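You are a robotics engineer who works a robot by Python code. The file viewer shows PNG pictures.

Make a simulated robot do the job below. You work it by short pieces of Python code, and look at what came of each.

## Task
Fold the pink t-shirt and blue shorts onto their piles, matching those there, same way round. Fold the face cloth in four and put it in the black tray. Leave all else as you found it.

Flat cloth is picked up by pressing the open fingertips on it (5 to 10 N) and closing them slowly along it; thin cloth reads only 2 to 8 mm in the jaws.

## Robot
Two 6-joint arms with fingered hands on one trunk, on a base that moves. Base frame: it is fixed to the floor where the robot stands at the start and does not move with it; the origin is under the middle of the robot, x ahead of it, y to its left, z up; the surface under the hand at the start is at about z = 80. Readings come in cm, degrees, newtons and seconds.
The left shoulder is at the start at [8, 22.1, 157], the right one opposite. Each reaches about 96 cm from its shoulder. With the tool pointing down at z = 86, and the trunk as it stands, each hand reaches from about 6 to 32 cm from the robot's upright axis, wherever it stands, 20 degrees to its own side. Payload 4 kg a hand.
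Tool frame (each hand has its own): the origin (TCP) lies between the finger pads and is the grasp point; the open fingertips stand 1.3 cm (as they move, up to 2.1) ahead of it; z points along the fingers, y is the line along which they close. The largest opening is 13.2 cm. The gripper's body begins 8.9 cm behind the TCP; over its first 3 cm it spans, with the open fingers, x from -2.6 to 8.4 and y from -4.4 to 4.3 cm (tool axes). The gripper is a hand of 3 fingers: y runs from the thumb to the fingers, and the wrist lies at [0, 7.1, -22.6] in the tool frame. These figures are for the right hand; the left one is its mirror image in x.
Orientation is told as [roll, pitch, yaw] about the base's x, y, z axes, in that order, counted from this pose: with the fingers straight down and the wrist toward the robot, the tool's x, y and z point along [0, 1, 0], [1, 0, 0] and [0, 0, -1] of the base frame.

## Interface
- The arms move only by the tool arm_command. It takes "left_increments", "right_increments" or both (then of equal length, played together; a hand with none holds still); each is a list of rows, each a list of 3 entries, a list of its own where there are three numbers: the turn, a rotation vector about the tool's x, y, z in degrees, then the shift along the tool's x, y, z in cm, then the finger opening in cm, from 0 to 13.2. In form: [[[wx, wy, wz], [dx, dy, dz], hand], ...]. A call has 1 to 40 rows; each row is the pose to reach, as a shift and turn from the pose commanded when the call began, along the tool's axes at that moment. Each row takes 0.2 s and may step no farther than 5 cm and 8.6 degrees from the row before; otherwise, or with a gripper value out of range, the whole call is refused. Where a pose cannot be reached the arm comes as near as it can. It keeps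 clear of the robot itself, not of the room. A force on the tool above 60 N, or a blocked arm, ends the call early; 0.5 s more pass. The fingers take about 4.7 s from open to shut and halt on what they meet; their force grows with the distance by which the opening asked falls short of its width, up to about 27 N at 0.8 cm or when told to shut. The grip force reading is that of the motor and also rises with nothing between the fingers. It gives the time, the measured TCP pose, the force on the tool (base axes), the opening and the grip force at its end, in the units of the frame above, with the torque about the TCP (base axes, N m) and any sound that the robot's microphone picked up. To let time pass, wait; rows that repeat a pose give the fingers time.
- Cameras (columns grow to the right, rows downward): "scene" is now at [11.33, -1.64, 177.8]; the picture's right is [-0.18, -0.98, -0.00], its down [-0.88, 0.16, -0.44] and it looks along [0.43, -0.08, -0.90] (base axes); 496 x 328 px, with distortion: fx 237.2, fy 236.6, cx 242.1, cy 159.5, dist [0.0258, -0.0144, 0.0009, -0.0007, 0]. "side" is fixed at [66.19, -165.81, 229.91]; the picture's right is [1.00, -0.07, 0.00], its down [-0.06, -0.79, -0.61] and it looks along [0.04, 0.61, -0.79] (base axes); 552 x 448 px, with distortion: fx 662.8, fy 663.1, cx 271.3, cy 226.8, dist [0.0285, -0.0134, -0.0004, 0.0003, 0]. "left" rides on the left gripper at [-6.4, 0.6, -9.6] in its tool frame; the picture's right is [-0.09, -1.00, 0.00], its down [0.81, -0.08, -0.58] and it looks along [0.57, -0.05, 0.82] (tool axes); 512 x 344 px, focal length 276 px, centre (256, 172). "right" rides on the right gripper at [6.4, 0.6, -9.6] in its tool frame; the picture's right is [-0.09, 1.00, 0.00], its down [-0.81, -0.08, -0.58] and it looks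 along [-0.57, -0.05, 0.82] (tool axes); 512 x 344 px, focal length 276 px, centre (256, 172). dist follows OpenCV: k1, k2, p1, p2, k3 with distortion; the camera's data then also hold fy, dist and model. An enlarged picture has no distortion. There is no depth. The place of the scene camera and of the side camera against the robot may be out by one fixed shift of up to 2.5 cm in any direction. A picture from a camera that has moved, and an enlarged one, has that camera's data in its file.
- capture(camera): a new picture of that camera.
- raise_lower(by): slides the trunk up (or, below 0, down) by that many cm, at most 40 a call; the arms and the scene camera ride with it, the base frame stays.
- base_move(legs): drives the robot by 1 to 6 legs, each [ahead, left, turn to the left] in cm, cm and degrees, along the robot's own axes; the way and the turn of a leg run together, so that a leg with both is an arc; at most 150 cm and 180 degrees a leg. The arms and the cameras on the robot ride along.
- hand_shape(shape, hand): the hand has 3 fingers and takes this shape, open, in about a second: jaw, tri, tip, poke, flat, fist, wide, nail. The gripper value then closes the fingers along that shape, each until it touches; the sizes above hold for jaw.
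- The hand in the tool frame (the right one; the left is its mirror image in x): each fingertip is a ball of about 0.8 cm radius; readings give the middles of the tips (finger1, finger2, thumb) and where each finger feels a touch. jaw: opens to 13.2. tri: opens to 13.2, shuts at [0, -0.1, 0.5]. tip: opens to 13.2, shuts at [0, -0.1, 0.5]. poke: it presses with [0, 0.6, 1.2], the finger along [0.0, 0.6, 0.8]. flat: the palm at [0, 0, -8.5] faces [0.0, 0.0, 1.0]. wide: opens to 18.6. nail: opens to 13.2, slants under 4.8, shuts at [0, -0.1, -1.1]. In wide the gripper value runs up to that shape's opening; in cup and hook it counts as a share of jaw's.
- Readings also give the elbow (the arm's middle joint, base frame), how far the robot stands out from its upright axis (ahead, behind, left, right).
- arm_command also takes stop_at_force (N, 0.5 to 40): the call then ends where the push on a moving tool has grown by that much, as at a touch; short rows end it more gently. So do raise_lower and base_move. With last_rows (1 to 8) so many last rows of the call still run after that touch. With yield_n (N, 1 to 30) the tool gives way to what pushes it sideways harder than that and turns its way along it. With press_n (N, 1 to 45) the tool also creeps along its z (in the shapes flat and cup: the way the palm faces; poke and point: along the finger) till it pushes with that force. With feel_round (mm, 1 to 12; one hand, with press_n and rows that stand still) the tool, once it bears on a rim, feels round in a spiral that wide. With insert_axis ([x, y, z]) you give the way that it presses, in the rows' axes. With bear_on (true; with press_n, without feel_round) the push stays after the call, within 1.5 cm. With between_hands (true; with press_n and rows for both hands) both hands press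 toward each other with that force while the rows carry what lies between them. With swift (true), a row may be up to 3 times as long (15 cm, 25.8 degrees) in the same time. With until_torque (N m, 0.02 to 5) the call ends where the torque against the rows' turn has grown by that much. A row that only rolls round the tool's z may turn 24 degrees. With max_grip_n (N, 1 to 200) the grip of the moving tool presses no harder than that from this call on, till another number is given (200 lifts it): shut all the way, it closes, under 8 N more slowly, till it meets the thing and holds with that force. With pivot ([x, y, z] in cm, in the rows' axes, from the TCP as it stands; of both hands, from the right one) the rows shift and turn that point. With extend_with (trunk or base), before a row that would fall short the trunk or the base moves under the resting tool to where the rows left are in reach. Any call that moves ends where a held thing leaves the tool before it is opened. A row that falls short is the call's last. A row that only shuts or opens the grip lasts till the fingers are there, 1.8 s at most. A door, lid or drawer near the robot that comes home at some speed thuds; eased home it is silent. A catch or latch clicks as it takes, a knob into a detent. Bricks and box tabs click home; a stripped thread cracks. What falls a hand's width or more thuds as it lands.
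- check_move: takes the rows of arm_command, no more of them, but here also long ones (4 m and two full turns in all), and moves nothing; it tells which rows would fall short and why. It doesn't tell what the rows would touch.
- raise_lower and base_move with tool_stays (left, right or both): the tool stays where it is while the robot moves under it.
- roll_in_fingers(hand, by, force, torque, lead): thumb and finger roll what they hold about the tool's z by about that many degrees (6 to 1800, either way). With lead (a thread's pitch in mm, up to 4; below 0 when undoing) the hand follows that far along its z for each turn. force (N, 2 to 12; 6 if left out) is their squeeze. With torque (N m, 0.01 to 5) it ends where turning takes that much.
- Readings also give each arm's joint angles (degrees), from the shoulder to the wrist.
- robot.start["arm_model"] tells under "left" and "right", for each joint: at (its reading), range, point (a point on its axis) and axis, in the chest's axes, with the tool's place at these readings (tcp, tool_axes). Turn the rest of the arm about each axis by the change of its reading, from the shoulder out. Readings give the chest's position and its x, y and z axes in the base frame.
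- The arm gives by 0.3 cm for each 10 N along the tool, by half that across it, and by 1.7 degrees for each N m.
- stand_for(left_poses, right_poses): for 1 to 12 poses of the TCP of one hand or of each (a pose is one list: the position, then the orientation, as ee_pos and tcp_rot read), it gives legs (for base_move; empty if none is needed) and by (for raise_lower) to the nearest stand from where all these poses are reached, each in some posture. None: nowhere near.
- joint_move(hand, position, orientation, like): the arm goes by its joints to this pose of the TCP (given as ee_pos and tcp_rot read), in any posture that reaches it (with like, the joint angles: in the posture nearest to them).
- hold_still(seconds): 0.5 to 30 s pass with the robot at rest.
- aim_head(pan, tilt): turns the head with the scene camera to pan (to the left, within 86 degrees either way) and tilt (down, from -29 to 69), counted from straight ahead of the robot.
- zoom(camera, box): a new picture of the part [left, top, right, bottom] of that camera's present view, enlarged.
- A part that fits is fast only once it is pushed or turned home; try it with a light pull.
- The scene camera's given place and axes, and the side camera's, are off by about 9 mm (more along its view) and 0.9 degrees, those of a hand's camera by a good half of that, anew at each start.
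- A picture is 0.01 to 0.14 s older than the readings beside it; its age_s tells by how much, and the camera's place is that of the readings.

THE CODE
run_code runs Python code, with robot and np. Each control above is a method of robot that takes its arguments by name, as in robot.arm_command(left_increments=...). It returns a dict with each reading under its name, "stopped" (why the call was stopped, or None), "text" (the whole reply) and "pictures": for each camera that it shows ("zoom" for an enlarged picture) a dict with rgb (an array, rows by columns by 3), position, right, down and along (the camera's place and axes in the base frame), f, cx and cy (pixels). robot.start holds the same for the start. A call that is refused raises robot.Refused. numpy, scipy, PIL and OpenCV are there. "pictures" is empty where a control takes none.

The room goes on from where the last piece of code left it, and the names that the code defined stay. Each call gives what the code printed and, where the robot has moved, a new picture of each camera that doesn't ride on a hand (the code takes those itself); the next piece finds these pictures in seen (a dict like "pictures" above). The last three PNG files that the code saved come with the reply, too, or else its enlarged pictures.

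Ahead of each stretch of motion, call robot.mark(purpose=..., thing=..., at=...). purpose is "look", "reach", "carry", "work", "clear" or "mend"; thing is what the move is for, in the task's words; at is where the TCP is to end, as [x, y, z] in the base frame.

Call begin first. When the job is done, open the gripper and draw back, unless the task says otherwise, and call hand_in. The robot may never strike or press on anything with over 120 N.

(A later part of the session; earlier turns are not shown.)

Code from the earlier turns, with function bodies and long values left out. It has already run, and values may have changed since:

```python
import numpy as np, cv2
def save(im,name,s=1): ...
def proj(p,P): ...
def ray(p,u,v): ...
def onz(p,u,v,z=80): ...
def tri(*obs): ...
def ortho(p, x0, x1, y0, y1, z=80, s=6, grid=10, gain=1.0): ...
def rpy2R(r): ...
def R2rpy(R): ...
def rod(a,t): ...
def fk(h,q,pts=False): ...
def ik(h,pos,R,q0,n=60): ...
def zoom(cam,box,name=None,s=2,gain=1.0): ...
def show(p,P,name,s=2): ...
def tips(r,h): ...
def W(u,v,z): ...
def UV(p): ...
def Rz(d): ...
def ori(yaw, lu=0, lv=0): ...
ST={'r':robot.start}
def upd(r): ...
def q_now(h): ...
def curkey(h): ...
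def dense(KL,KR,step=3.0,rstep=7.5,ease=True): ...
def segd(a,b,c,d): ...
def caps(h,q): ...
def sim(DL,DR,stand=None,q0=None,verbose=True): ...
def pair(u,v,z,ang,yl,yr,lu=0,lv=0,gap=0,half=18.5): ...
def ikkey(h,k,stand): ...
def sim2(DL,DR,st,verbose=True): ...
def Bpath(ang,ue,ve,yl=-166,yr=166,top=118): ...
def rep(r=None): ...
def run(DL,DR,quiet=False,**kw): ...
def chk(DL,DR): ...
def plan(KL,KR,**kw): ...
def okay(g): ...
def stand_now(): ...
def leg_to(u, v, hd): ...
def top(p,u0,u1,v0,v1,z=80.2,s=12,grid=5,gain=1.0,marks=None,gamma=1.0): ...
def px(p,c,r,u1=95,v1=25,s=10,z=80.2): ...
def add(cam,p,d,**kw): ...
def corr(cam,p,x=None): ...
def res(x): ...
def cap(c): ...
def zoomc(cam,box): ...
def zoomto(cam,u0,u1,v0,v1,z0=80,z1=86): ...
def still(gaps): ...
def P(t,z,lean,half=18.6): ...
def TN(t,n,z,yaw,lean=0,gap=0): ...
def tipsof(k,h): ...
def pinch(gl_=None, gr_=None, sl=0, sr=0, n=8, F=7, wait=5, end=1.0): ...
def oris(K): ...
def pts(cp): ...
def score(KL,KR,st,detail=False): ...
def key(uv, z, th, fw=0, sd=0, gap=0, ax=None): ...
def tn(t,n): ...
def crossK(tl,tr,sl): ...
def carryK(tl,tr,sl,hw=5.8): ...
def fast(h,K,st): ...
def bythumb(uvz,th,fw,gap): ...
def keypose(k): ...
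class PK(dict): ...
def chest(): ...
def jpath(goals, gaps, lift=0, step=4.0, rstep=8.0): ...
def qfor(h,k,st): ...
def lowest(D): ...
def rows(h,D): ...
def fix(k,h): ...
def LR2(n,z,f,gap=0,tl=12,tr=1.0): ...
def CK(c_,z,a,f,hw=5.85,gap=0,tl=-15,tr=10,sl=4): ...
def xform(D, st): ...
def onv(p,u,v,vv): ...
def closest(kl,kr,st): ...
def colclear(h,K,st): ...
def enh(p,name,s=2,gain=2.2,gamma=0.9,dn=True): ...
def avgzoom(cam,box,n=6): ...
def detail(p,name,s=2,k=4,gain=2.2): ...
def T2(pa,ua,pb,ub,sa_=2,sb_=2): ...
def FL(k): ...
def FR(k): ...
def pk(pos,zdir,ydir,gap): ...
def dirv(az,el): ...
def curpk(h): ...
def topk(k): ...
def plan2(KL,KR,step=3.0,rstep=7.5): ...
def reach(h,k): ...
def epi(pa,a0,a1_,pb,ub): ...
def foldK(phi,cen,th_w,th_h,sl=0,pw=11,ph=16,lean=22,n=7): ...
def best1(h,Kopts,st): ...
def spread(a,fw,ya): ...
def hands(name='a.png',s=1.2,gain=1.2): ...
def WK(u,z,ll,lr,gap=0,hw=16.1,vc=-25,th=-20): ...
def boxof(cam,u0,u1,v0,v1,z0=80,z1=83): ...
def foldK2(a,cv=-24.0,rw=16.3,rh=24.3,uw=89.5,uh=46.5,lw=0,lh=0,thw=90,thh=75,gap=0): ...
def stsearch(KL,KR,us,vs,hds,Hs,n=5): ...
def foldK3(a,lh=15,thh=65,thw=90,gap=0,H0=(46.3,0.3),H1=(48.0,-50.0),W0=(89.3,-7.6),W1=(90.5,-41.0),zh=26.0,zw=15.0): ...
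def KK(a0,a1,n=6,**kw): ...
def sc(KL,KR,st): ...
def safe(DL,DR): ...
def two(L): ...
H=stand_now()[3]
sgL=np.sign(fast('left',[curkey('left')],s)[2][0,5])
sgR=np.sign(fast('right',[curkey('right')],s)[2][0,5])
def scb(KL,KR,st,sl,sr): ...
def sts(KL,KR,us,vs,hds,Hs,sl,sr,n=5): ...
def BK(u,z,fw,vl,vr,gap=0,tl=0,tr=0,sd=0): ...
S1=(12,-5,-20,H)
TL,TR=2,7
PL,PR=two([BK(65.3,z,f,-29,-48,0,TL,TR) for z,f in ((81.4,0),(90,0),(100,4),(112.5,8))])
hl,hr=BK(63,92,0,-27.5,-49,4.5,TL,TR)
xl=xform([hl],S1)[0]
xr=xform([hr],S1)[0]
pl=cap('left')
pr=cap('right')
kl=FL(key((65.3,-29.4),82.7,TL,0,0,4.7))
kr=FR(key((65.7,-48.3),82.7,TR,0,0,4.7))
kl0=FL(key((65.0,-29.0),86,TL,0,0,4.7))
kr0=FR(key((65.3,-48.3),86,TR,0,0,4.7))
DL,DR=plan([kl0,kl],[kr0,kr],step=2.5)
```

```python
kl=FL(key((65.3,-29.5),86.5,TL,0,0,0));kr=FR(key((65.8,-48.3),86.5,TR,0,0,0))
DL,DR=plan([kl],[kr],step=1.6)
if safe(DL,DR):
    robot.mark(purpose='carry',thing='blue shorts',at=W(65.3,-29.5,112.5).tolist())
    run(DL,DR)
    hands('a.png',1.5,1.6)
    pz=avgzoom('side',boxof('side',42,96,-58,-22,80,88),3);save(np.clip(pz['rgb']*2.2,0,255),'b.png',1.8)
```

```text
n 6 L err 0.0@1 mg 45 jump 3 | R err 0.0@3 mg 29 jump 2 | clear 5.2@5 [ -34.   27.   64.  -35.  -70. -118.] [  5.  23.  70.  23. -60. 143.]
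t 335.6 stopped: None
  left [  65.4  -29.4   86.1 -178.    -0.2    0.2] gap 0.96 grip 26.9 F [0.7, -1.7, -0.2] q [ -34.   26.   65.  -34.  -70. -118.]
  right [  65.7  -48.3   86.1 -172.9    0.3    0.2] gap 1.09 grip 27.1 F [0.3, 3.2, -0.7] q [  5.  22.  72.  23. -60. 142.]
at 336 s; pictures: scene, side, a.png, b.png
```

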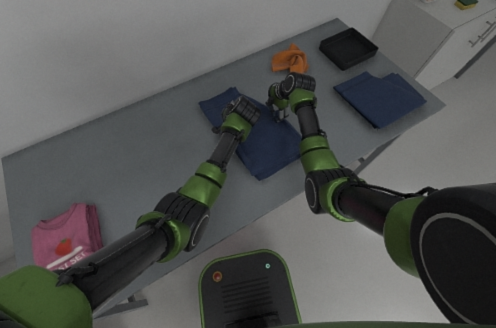

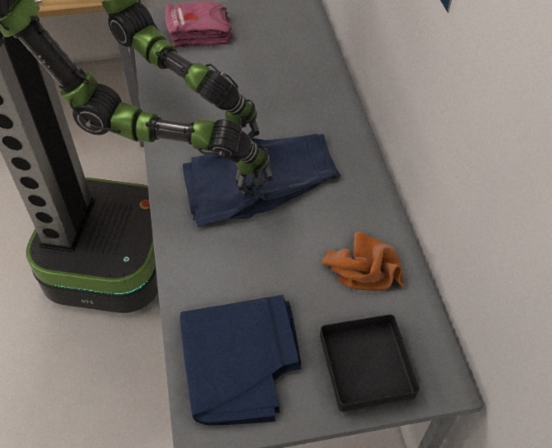

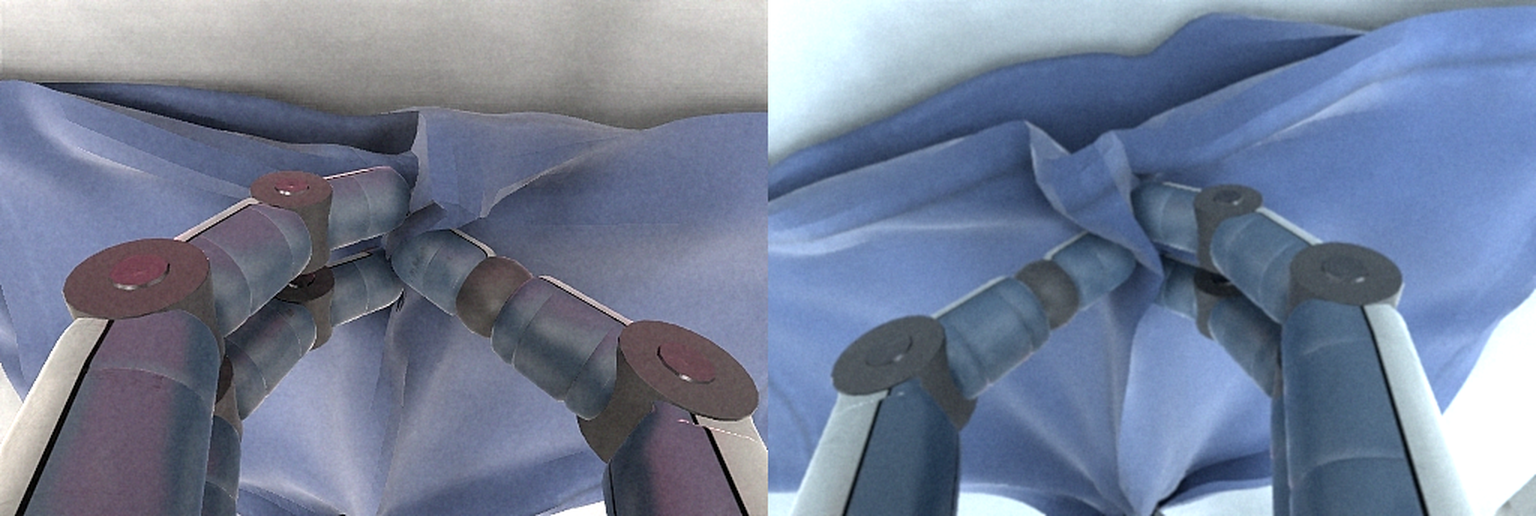

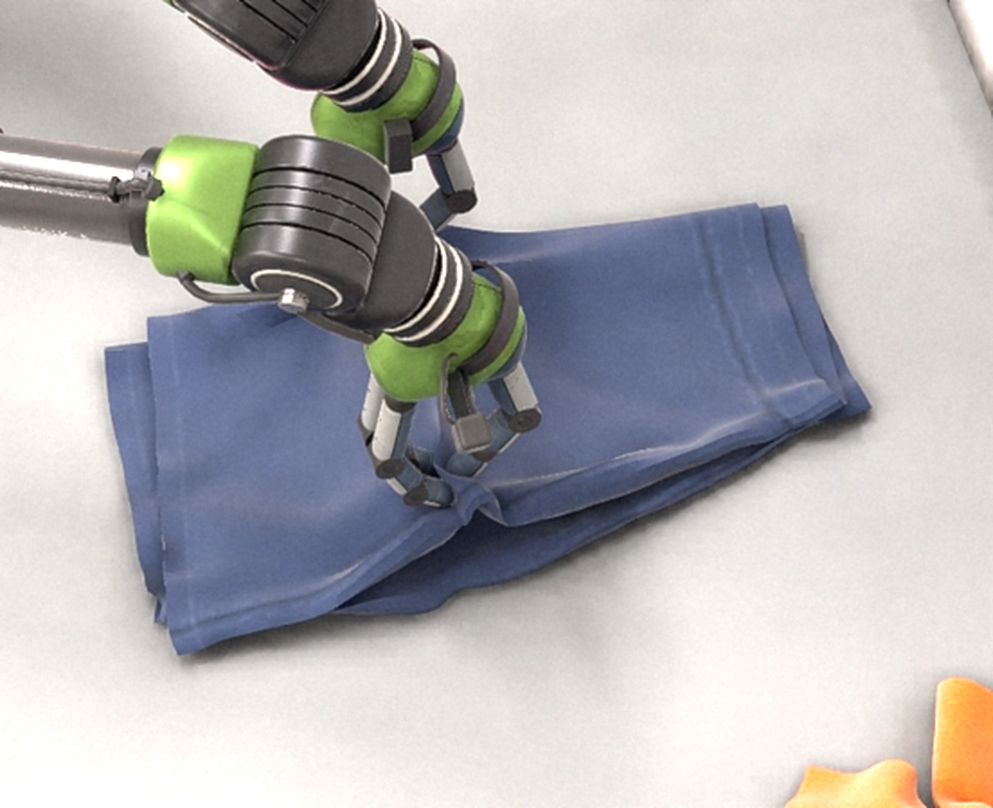

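```python
KR=[FR(key((65.7,-46.7),82.8,TR,0,0,0)),FR(key((65.7,-46.6),82.8,TR,0,0,2.4)),FR(key((65.7,-46.7),83.6,TR,0,0,4.4)),FR(key((65.7,-48.5),85.6,TR,0,0,4.7)),FR(key((65.7,-51.0),85.0,TR,0,0,4.7))]
DL,DR=plan(None,KR,step=1.8)
if safe(DL,DR):
    robot.mark(purpose='mend',thing='blue shorts, take the lower half too',at=W(65.7,-51.2,82.4).tolist())
    run(DL,DR)
    pr=cap('right');save(np.clip(pr['rgb']*1.8,0,255),'a.png',2)
    save(top(pr,56,76,-58,-42,z=80.8,s=36,gain=1.9,grid=2,marks=tipsof(KR[-1],'right')),'b.png')
    pz=avgzoom('side',boxof('side',42,96,-58,-22,80,88),3);save(np.clip(pz['rgb']*2.2,0,255),'c.png',1.8)
```

```text
n 14 L err 0.0@0 mg 99 jump 0 | R err 0.0@5 mg 30 jump 2 | clear 4.1@6 [ -34.   26.   65.  -34.  -70. -118.] [  8.  25.  65.  25. -58. 138.]
t 339.9 stopped: None
  left [  65.4  -29.4   86.1 -178.    -0.2    0.2] gap 0.96 grip 27.2 F [0.6, 0.2, -0.6] q [ -34.   26.   65.  -34.  -70. -118.]
  right [  65.7  -51.    85.  -173.4   -0.1   -0.1] gap 4.58 grip 0.3 F [0.3, 1.0, 1.2] q [  8.  24.  67.  25. -58. 139.]
at 340 s; pictures: scene, side, a.png, b.png, c.png
```

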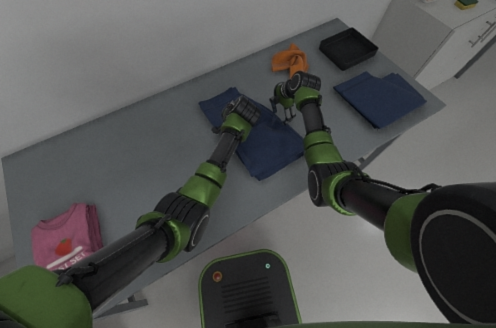

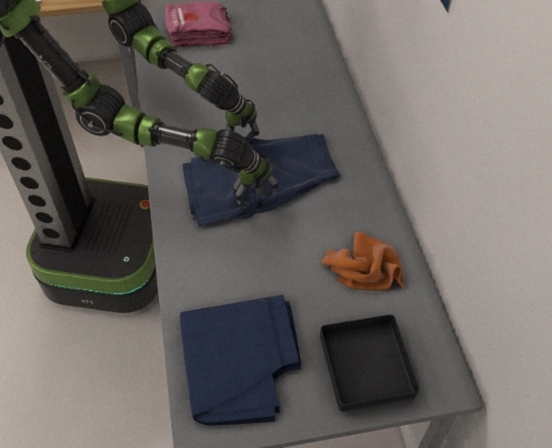

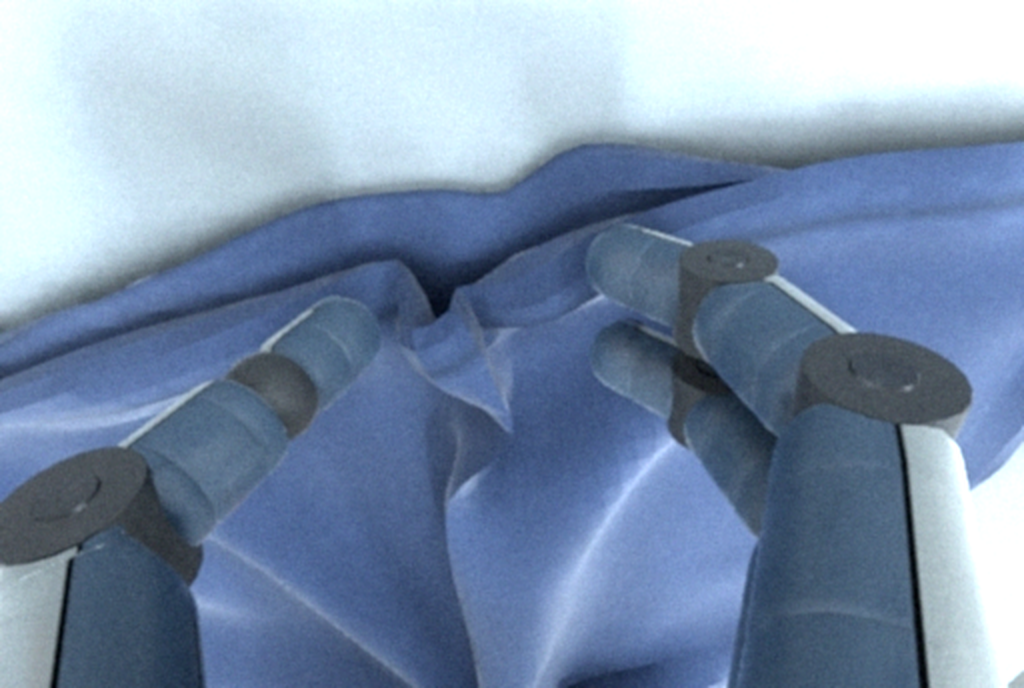

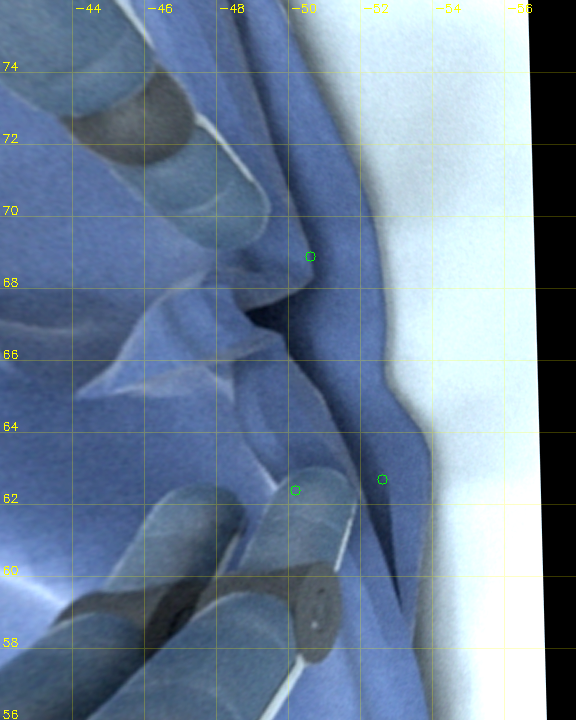

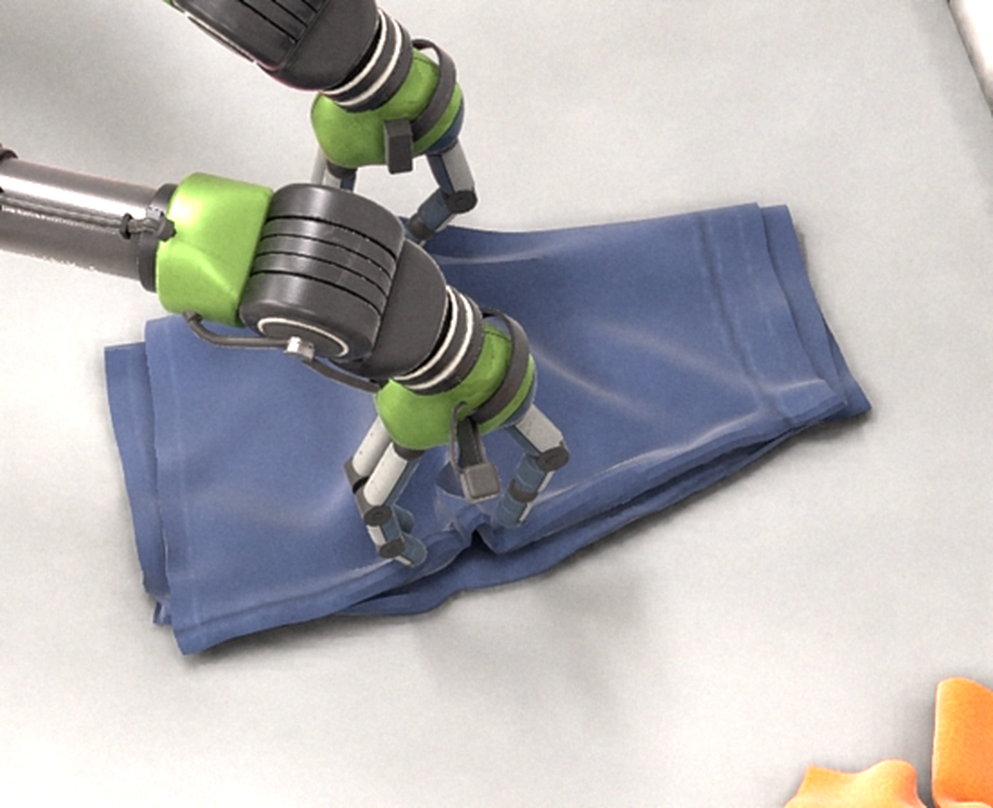

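```python
KR=[FR(key((65.7,-53.1),83.8,TR,0,4,4.7)),FR(key((65.7,-53.1),82.55,TR,0,7,4.7)),FR(key((65.7,-52.2),82.35,TR,0,7,4.7)),FR(key((65.7,-51.2),82.25,TR,0,7,4.7))]
DL,DR=plan(None,KR,step=1.2)
print(tipsof(KR[-1],'right').round(1))
if safe(DL,DR):
    run(DL,DR)
    pr=cap('right');save(np.clip(pr['rgb']*1.8,0,255),'a.png',2)
    pz=avgzoom('side',boxof('side',56,76,-58,-44,80,86),4);save(np.clip(pz['rgb']*2.3,0,255),'c.png',1.8)
```

```text
[[ 62.6 -52.7  81.6]
 [ 62.4 -50.3  81.9]
 [ 68.9 -50.8  81.8]]
n 7 L err 0.0@0 mg 99 jump 0 | R err 0.0@5 mg 34 jump 6 | clear 7.9@0 [ -34.   26.   65.  -34.  -70. -118.] [ 10.  29.  53.  34. -56. 133.]
t 341.8 stopped: None
  left [  65.3  -29.4   86.  -178.    -0.2    0.2] gap 0.96 grip 26.5 F [0.6, 0.2, -0.4] q [ -34.   26.   65.  -34.  -70. -118.]
  right [  65.7  -51.2   82.2 -172.6   -1.1    7.1] gap 4.58 grip 0.0 F [0.4, 0.2, 1.5] q [ 10.  29.  54.  34. -57. 133.]
at 342 s; pictures: scene, side, a.png, c.png
```

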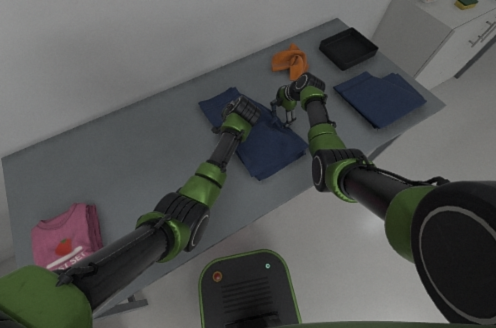

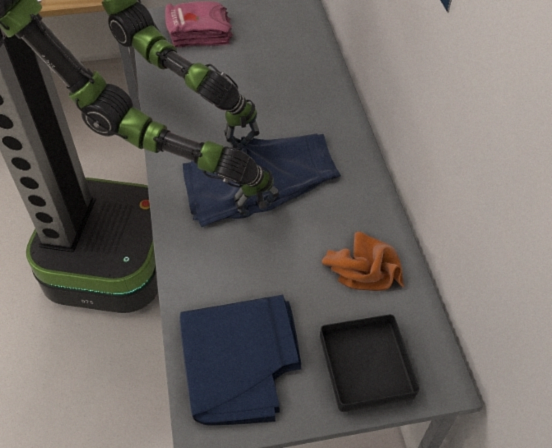

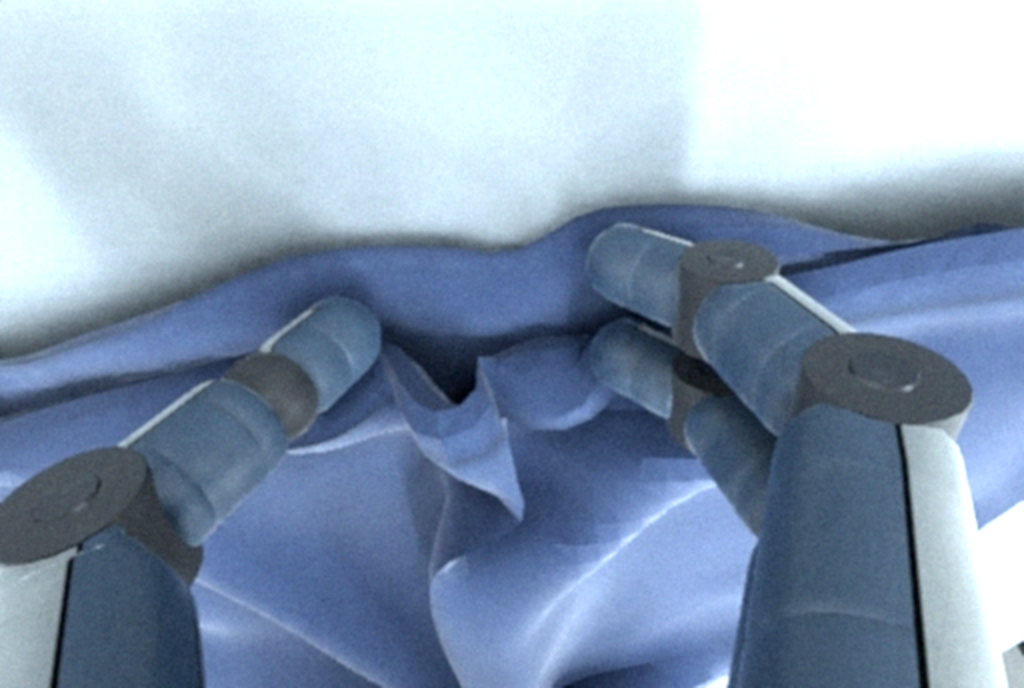

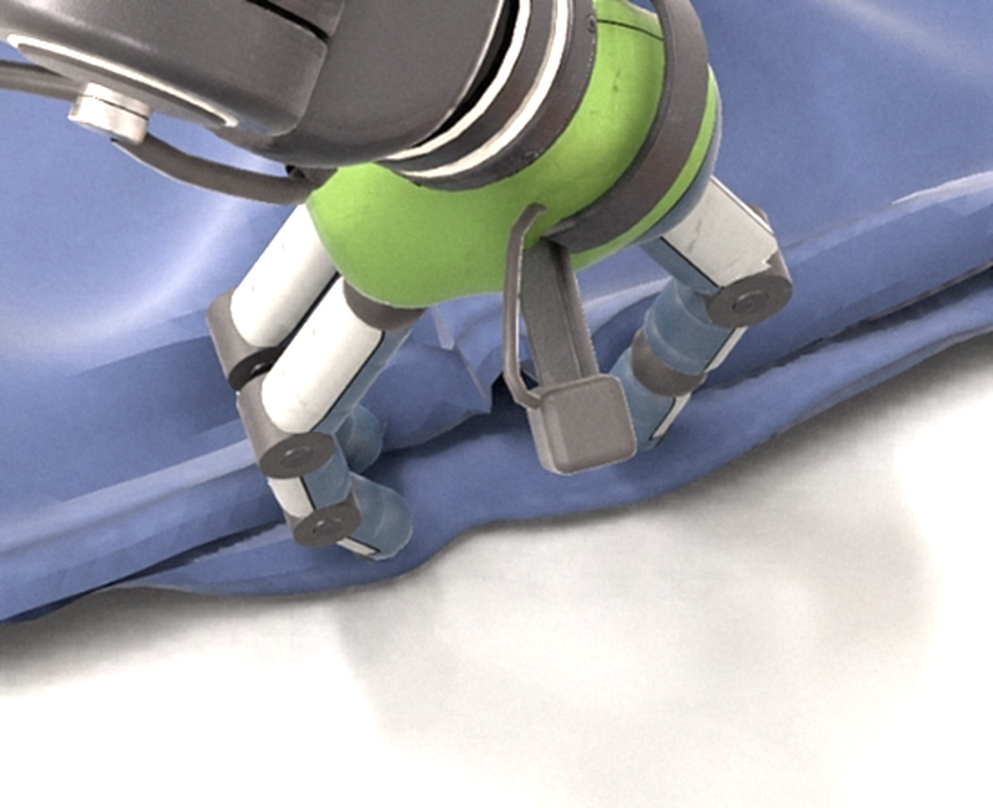

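```python
robot.mark(purpose='mend',thing='blue shorts, pinch the lower half at the fold line',at=W(65.7,-51.1,81.5).tolist())
r=pinch(None,4.7,0,0,n=10,F=8,wait=5,end=0.3)
pr=cap('right');save(np.clip(pr['rgb']*1.8,0,255),'a.png',2)
pz=avgzoom('side',boxof('side',56,76,-58,-44,80,86),4);save(np.clip(pz['rgb']*2.3,0,255),'c.png',1.8)
print([l for l in ST['r']['text'].split('\n') if 'touch' in l or 'fingertips' in l])
```

```text
t 347.0 stopped: None
  left [  65.3  -29.4   86.1 -178.    -0.2    0.2] gap 0.96 grip 27.0 F [-0.1, 1.2, -0.1] q [ -34.   26.   65.  -34.  -70. -118.]
  right [  65.8  -51.1   81.4 -172.7   -1.     7.1] gap 0.99 grip 27.2 F [-0.7, 1.6, 9.3] q [ 10.  29.  51.  34. -55. 132.]
['left_fingertips: [[-1.28, 0.86, 0.32], [1.2, 0.62, 0.26], [0.07, -0.51, -0.08]]', 'right_fingertips: [[1.28, 0.49, 0.18], [-1.22, 0.9, 0.25], [-0.01, -0.55, -0.1]]']
at 347 s; pictures: scene, side, a.png, c.png
```

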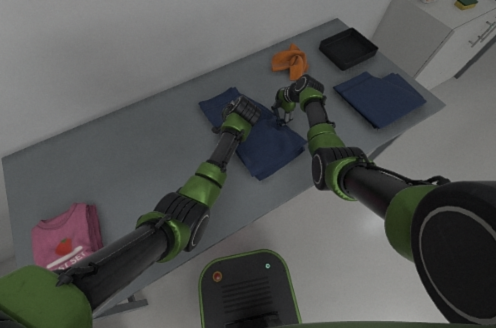

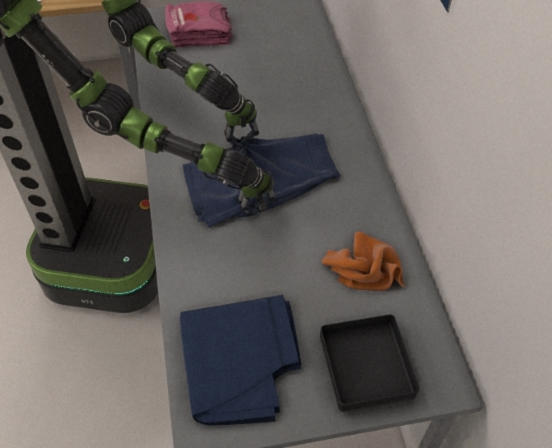

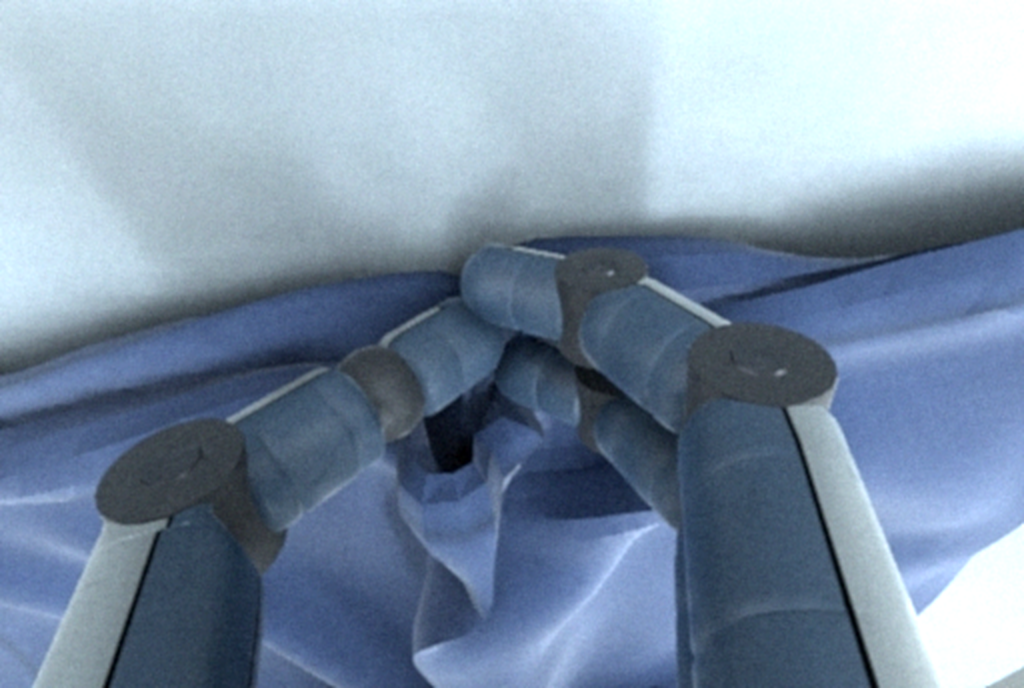

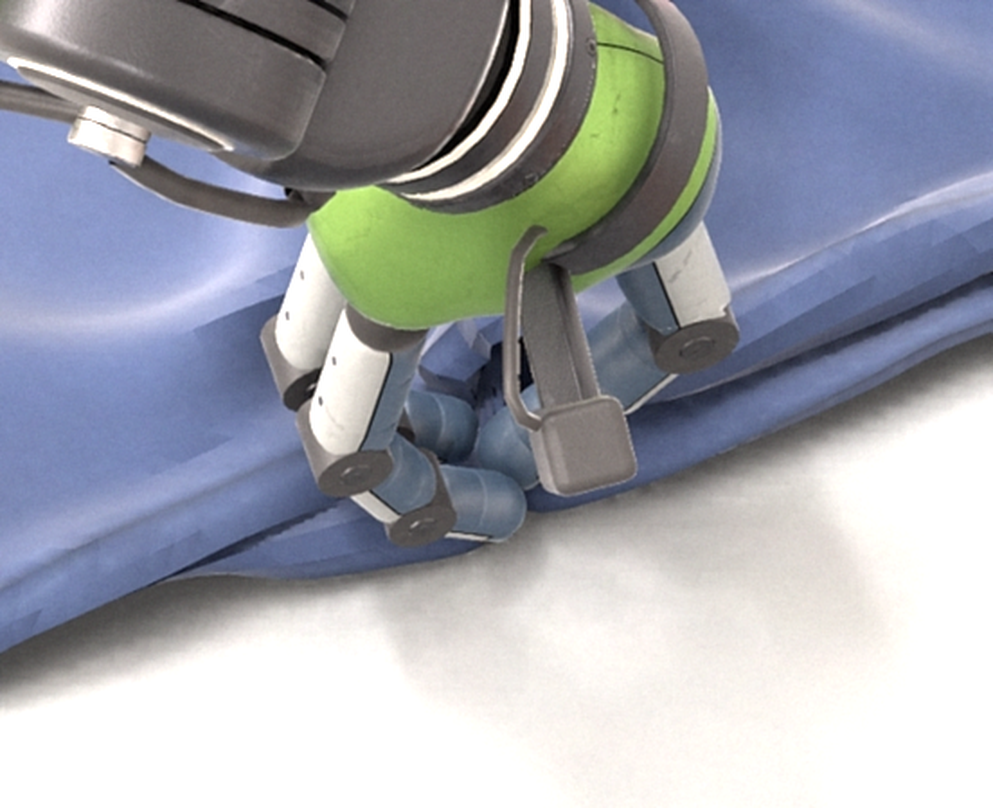

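```python
kr=FR(key((65.8,-51.1),86.4,TR,0,7,0))
DL,DR=plan(None,[kr],step=1.6)
if safe(DL,DR):
    robot.mark(purpose='carry',thing='blue shorts',at=W(65.8,-51.1,112.5).tolist())
    run(DL,DR)
    hands('a.png',1.5,1.7)
    pz=avgzoom('side',boxof('side',56,76,-58,-44,80,88),4);save(np.clip(pz['rgb']*2.3,0,255),'c.png',1.8)
    pz=avgzoom('side',boxof('side',42,96,-58,-22,80,88),3);save(np.clip(pz['rgb']*2.2,0,255),'b.png',1.8)
    print([l for l in ST['r']['text'].split('\n') if 'touch' in l or 'fingertips' in l])
```

```text
n 6 L err 0.0@0 mg 99 jump 0 | R err 0.0@1 mg 34 jump 3 | clear 9.1@1 [ -34.   26.   65.  -34.  -70. -118.] [ 10.  28.  62.  31. -63. 138.]
t 348.6 stopped: None
  left [  65.3  -29.4   86.1 -178.    -0.2    0.2] gap 0.96 grip 27.1 F [0.6, 0.3, 0.1] q [ -34.   26.   65.  -34.  -70. -118.]
  right [  65.7  -51.    86.  -173.1   -0.6    7. ] gap 0.67 grip 26.8 F [0.0, 1.6, -0.4] q [ 10.  26.  64.  31. -63. 138.]
['left_fingertips: [[-1.28, 0.86, 0.32], [1.2, 0.62, 0.26], [0.07, -0.51, -0.08]]', 'right_fingertips: [[1.2, 0.14, 0.09], [-1.17, 0.74, 0.27], [-0.02, -0.2, -0.13]]']
at 349 s; pictures: scene, side, a.png, c.png, b.png
```

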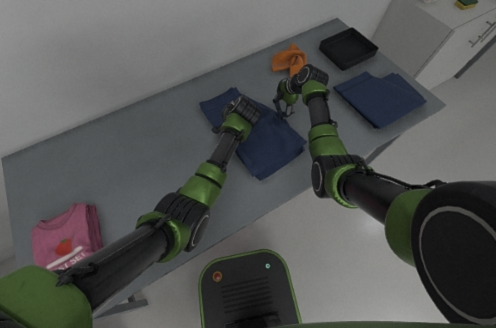

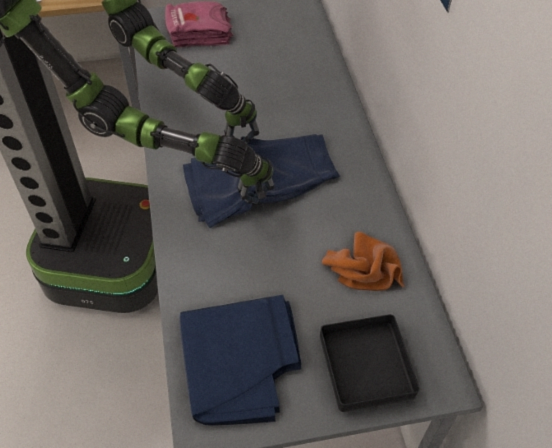

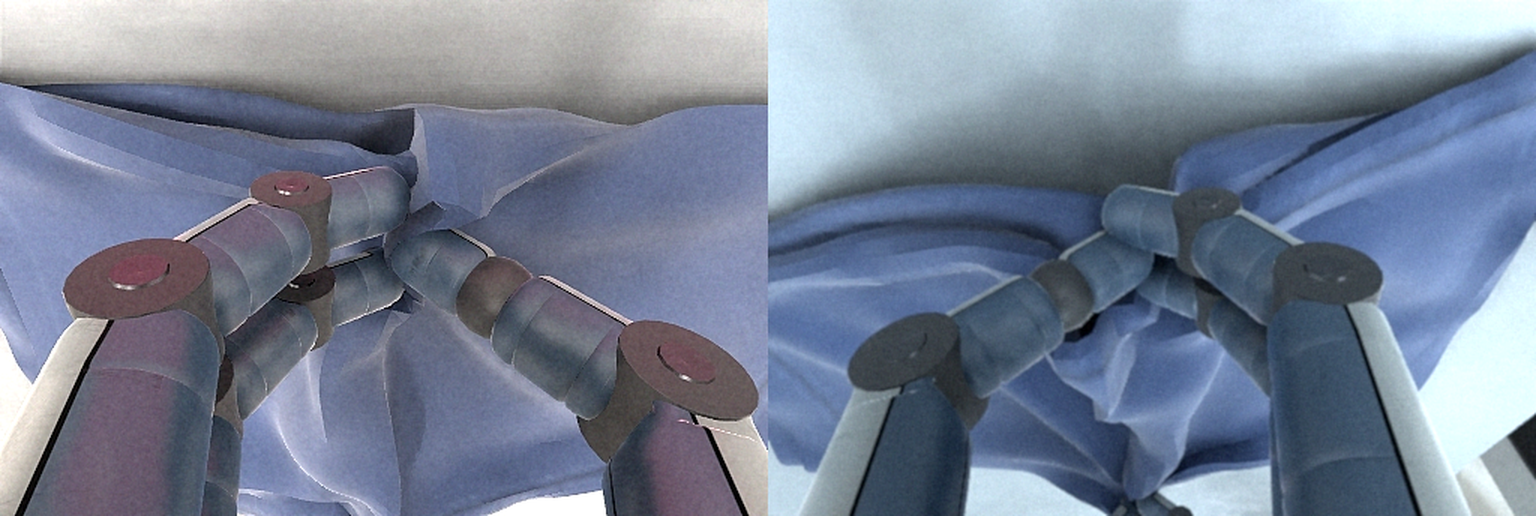

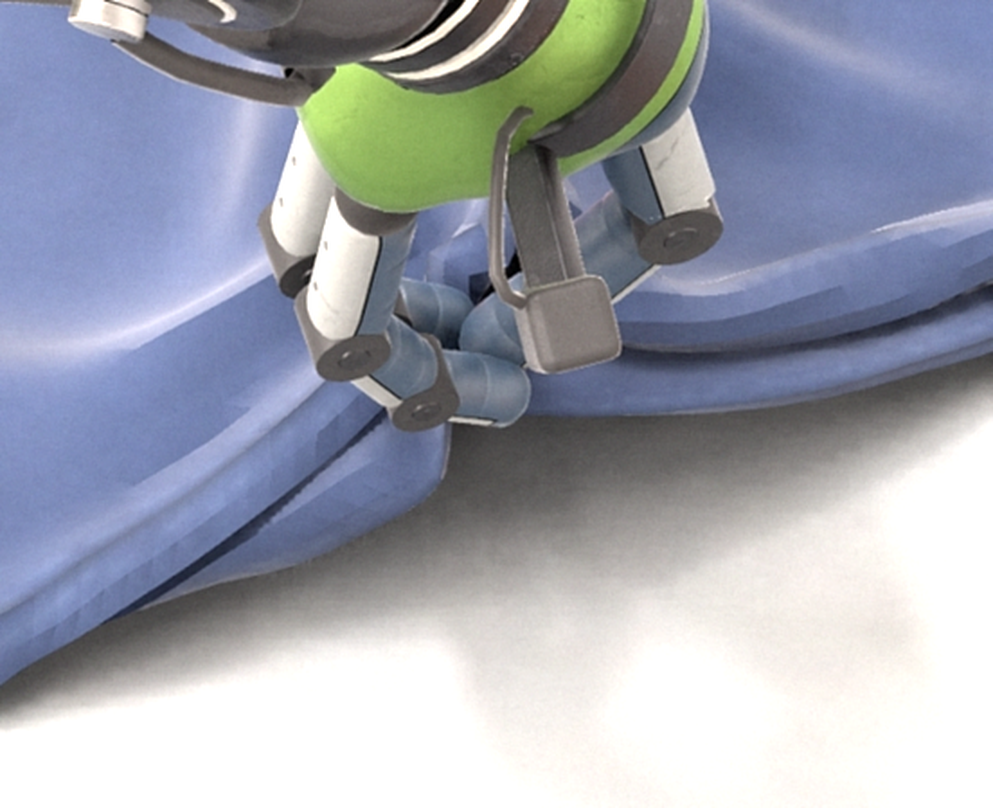

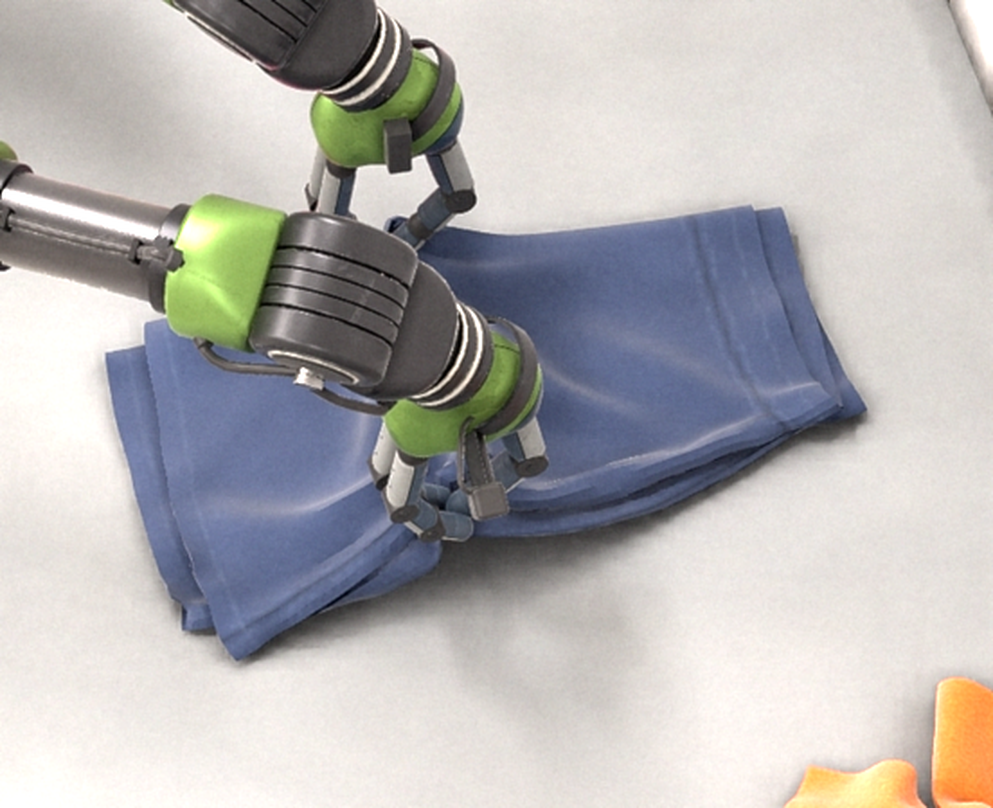

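```python
kl=FL(key((65.3,-29.6),99,TL,4,0,0,0));kr=FR(key((65.7,-50.8),99,TR,4,7,0,0))
DL,DR=plan([kl],[kr],step=1.5)
if safe(DL,DR):
    run(DL,DR)
    hands('a.png',1.5,1.7)
    pz=avgzoom('side',boxof('side',48,88,-58,-22,80,100),3);save(np.clip(pz['rgb']*2.2,0,255),'b.png',1.8)
    print([l for l in ST['r']['text'].split('\n') if 'touch' in l or 'fingertips' in l])
```

```text
n 11 L err 0.0@1 mg 30 jump 3 | R err 0.0@1 mg 25 jump 3 | clear 8.5@10 [ -36.   27.   84.  -36.  -85. -128.] [ 11.  26.  85.  31. -77. 147.]
t 351.5 stopped: None
  left [  65.3  -29.7   99.  -177.9    3.8   -0.3] gap 0.96 grip 27.0 F [0.1, -0.7, -1.2] q [ -36.   26.   86.  -36.  -85. -128.]
  right [  65.7  -50.9   99.  -173.     3.6    6.9] gap 0.61 grip 27.3 F [0.4, 1.3, -0.6] q [ 11.  26.  86.  30. -78. 148.]
['left_fingertips: [[-1.28, 0.86, 0.32], [1.2, 0.62, 0.26], [0.07, -0.51, -0.08]]', 'right_fingertips: [[1.2, 0.14, 0.09], [-1.17, 0.74, 0.27], [-0.02, -0.2, -0.13]]']
at 353 s; pictures: scene, side, a.png, b.png
```

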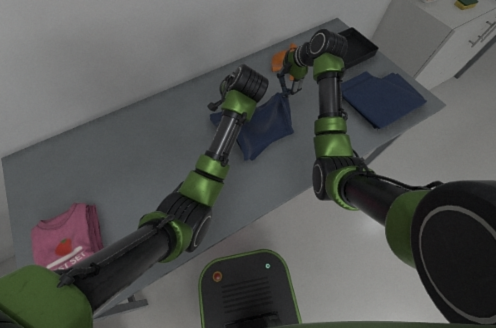

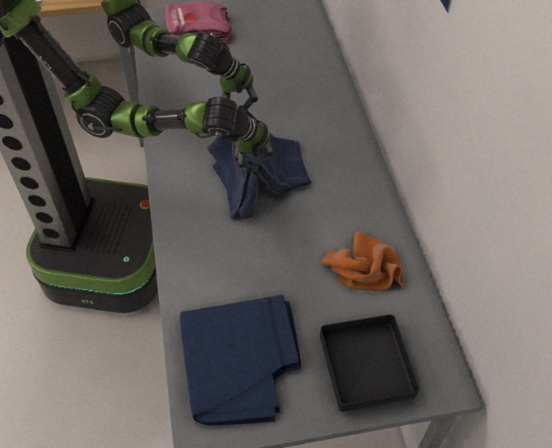

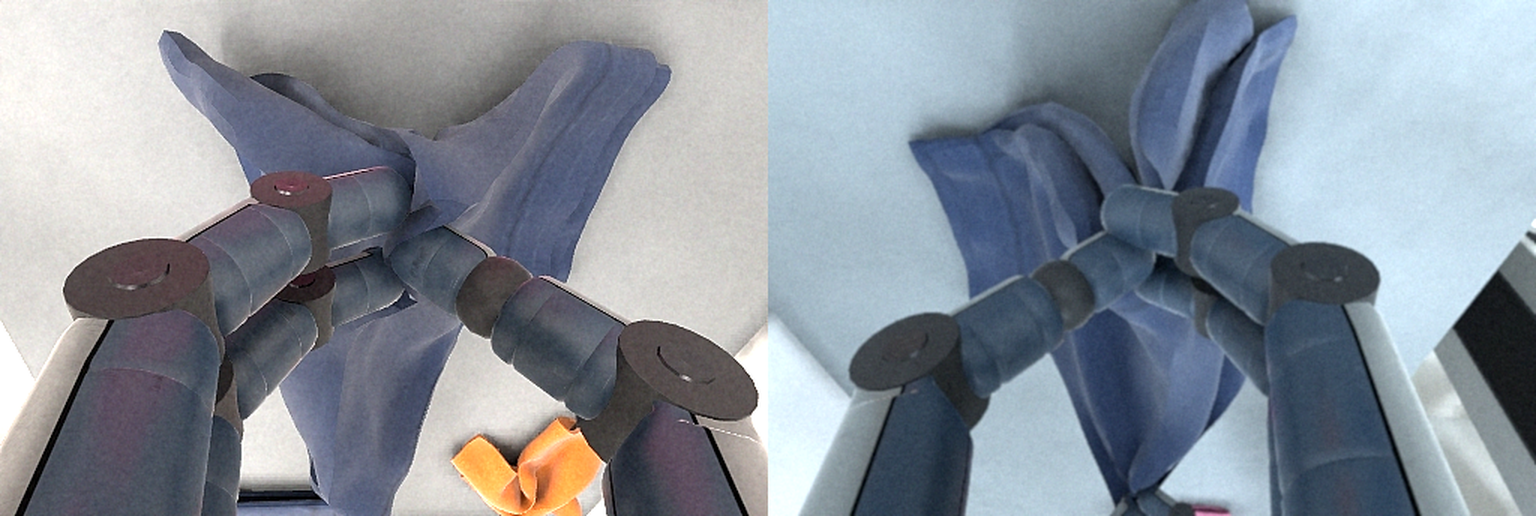

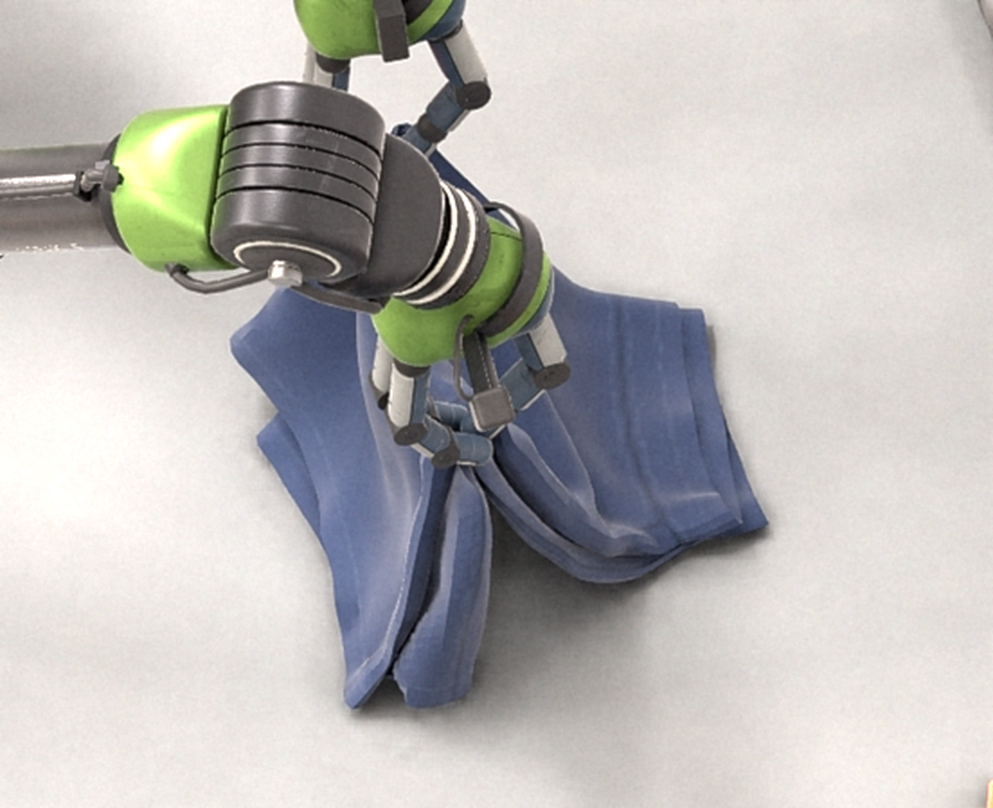

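```python
kl=FL(key((65.3,-29.6),113.5,TL,8,0,0,0));kr=FR(key((65.7,-50.8),113.5,TR,8,7,0,0))
DL,DR=plan([kl],[kr],step=1.7)
if safe(DL,DR):
    run(DL,DR)
    hands('a.png',1.5,1.7)
    pz=avgzoom('side',boxof('side',52,80,-58,-22,80,114),3);save(np.clip(pz['rgb']*2.2,0,255),'b.png',1.8)
    ps=avgzoom('scene',boxof('scene',52,80,-58,-22,80,114),3);save(np.clip(ps['rgb']*2.2,0,255),'c.png',1.8)
    print([l for l in ST['r']['text'].split('\n') if 'touch' in l or 'fingertips' in l])
```

```text
n 11 L err 0.0@1 mg 17 jump 2 | R err 0.0@1 mg 15 jump 2 | clear 8.5@0 [ -37.   35.   96.  -40.  -98. -139.] [ 12.  33.  99.  32. -92. 157.]
t 355.6 stopped: None
  left [  65.3  -29.6  113.4 -177.9    8.2    0.2] gap 0.96 grip 27.2 F [0.3, 0.1, -1.1] q [ -38.   34.   98.  -40.  -99. -139.]
  right [  65.7  -50.7  113.5 -172.9    8.     7.1] gap 0.61 grip 26.7 F [-0.2, 1.8, -1.4] q [ 12.  33. 100.  32. -92. 157.]
['left_fingertips: [[-1.28, 0.86, 0.32], [1.2, 0.62, 0.26], [0.07, -0.51, -0.08]]', 'right_fingertips: [[1.2, 0.14, 0.09], [-1.17, 0.74, 0.27], [0.0, -0.28, -0.24]]']
at 358 s; pictures: scene, side, a.png, b.png, c.png
```

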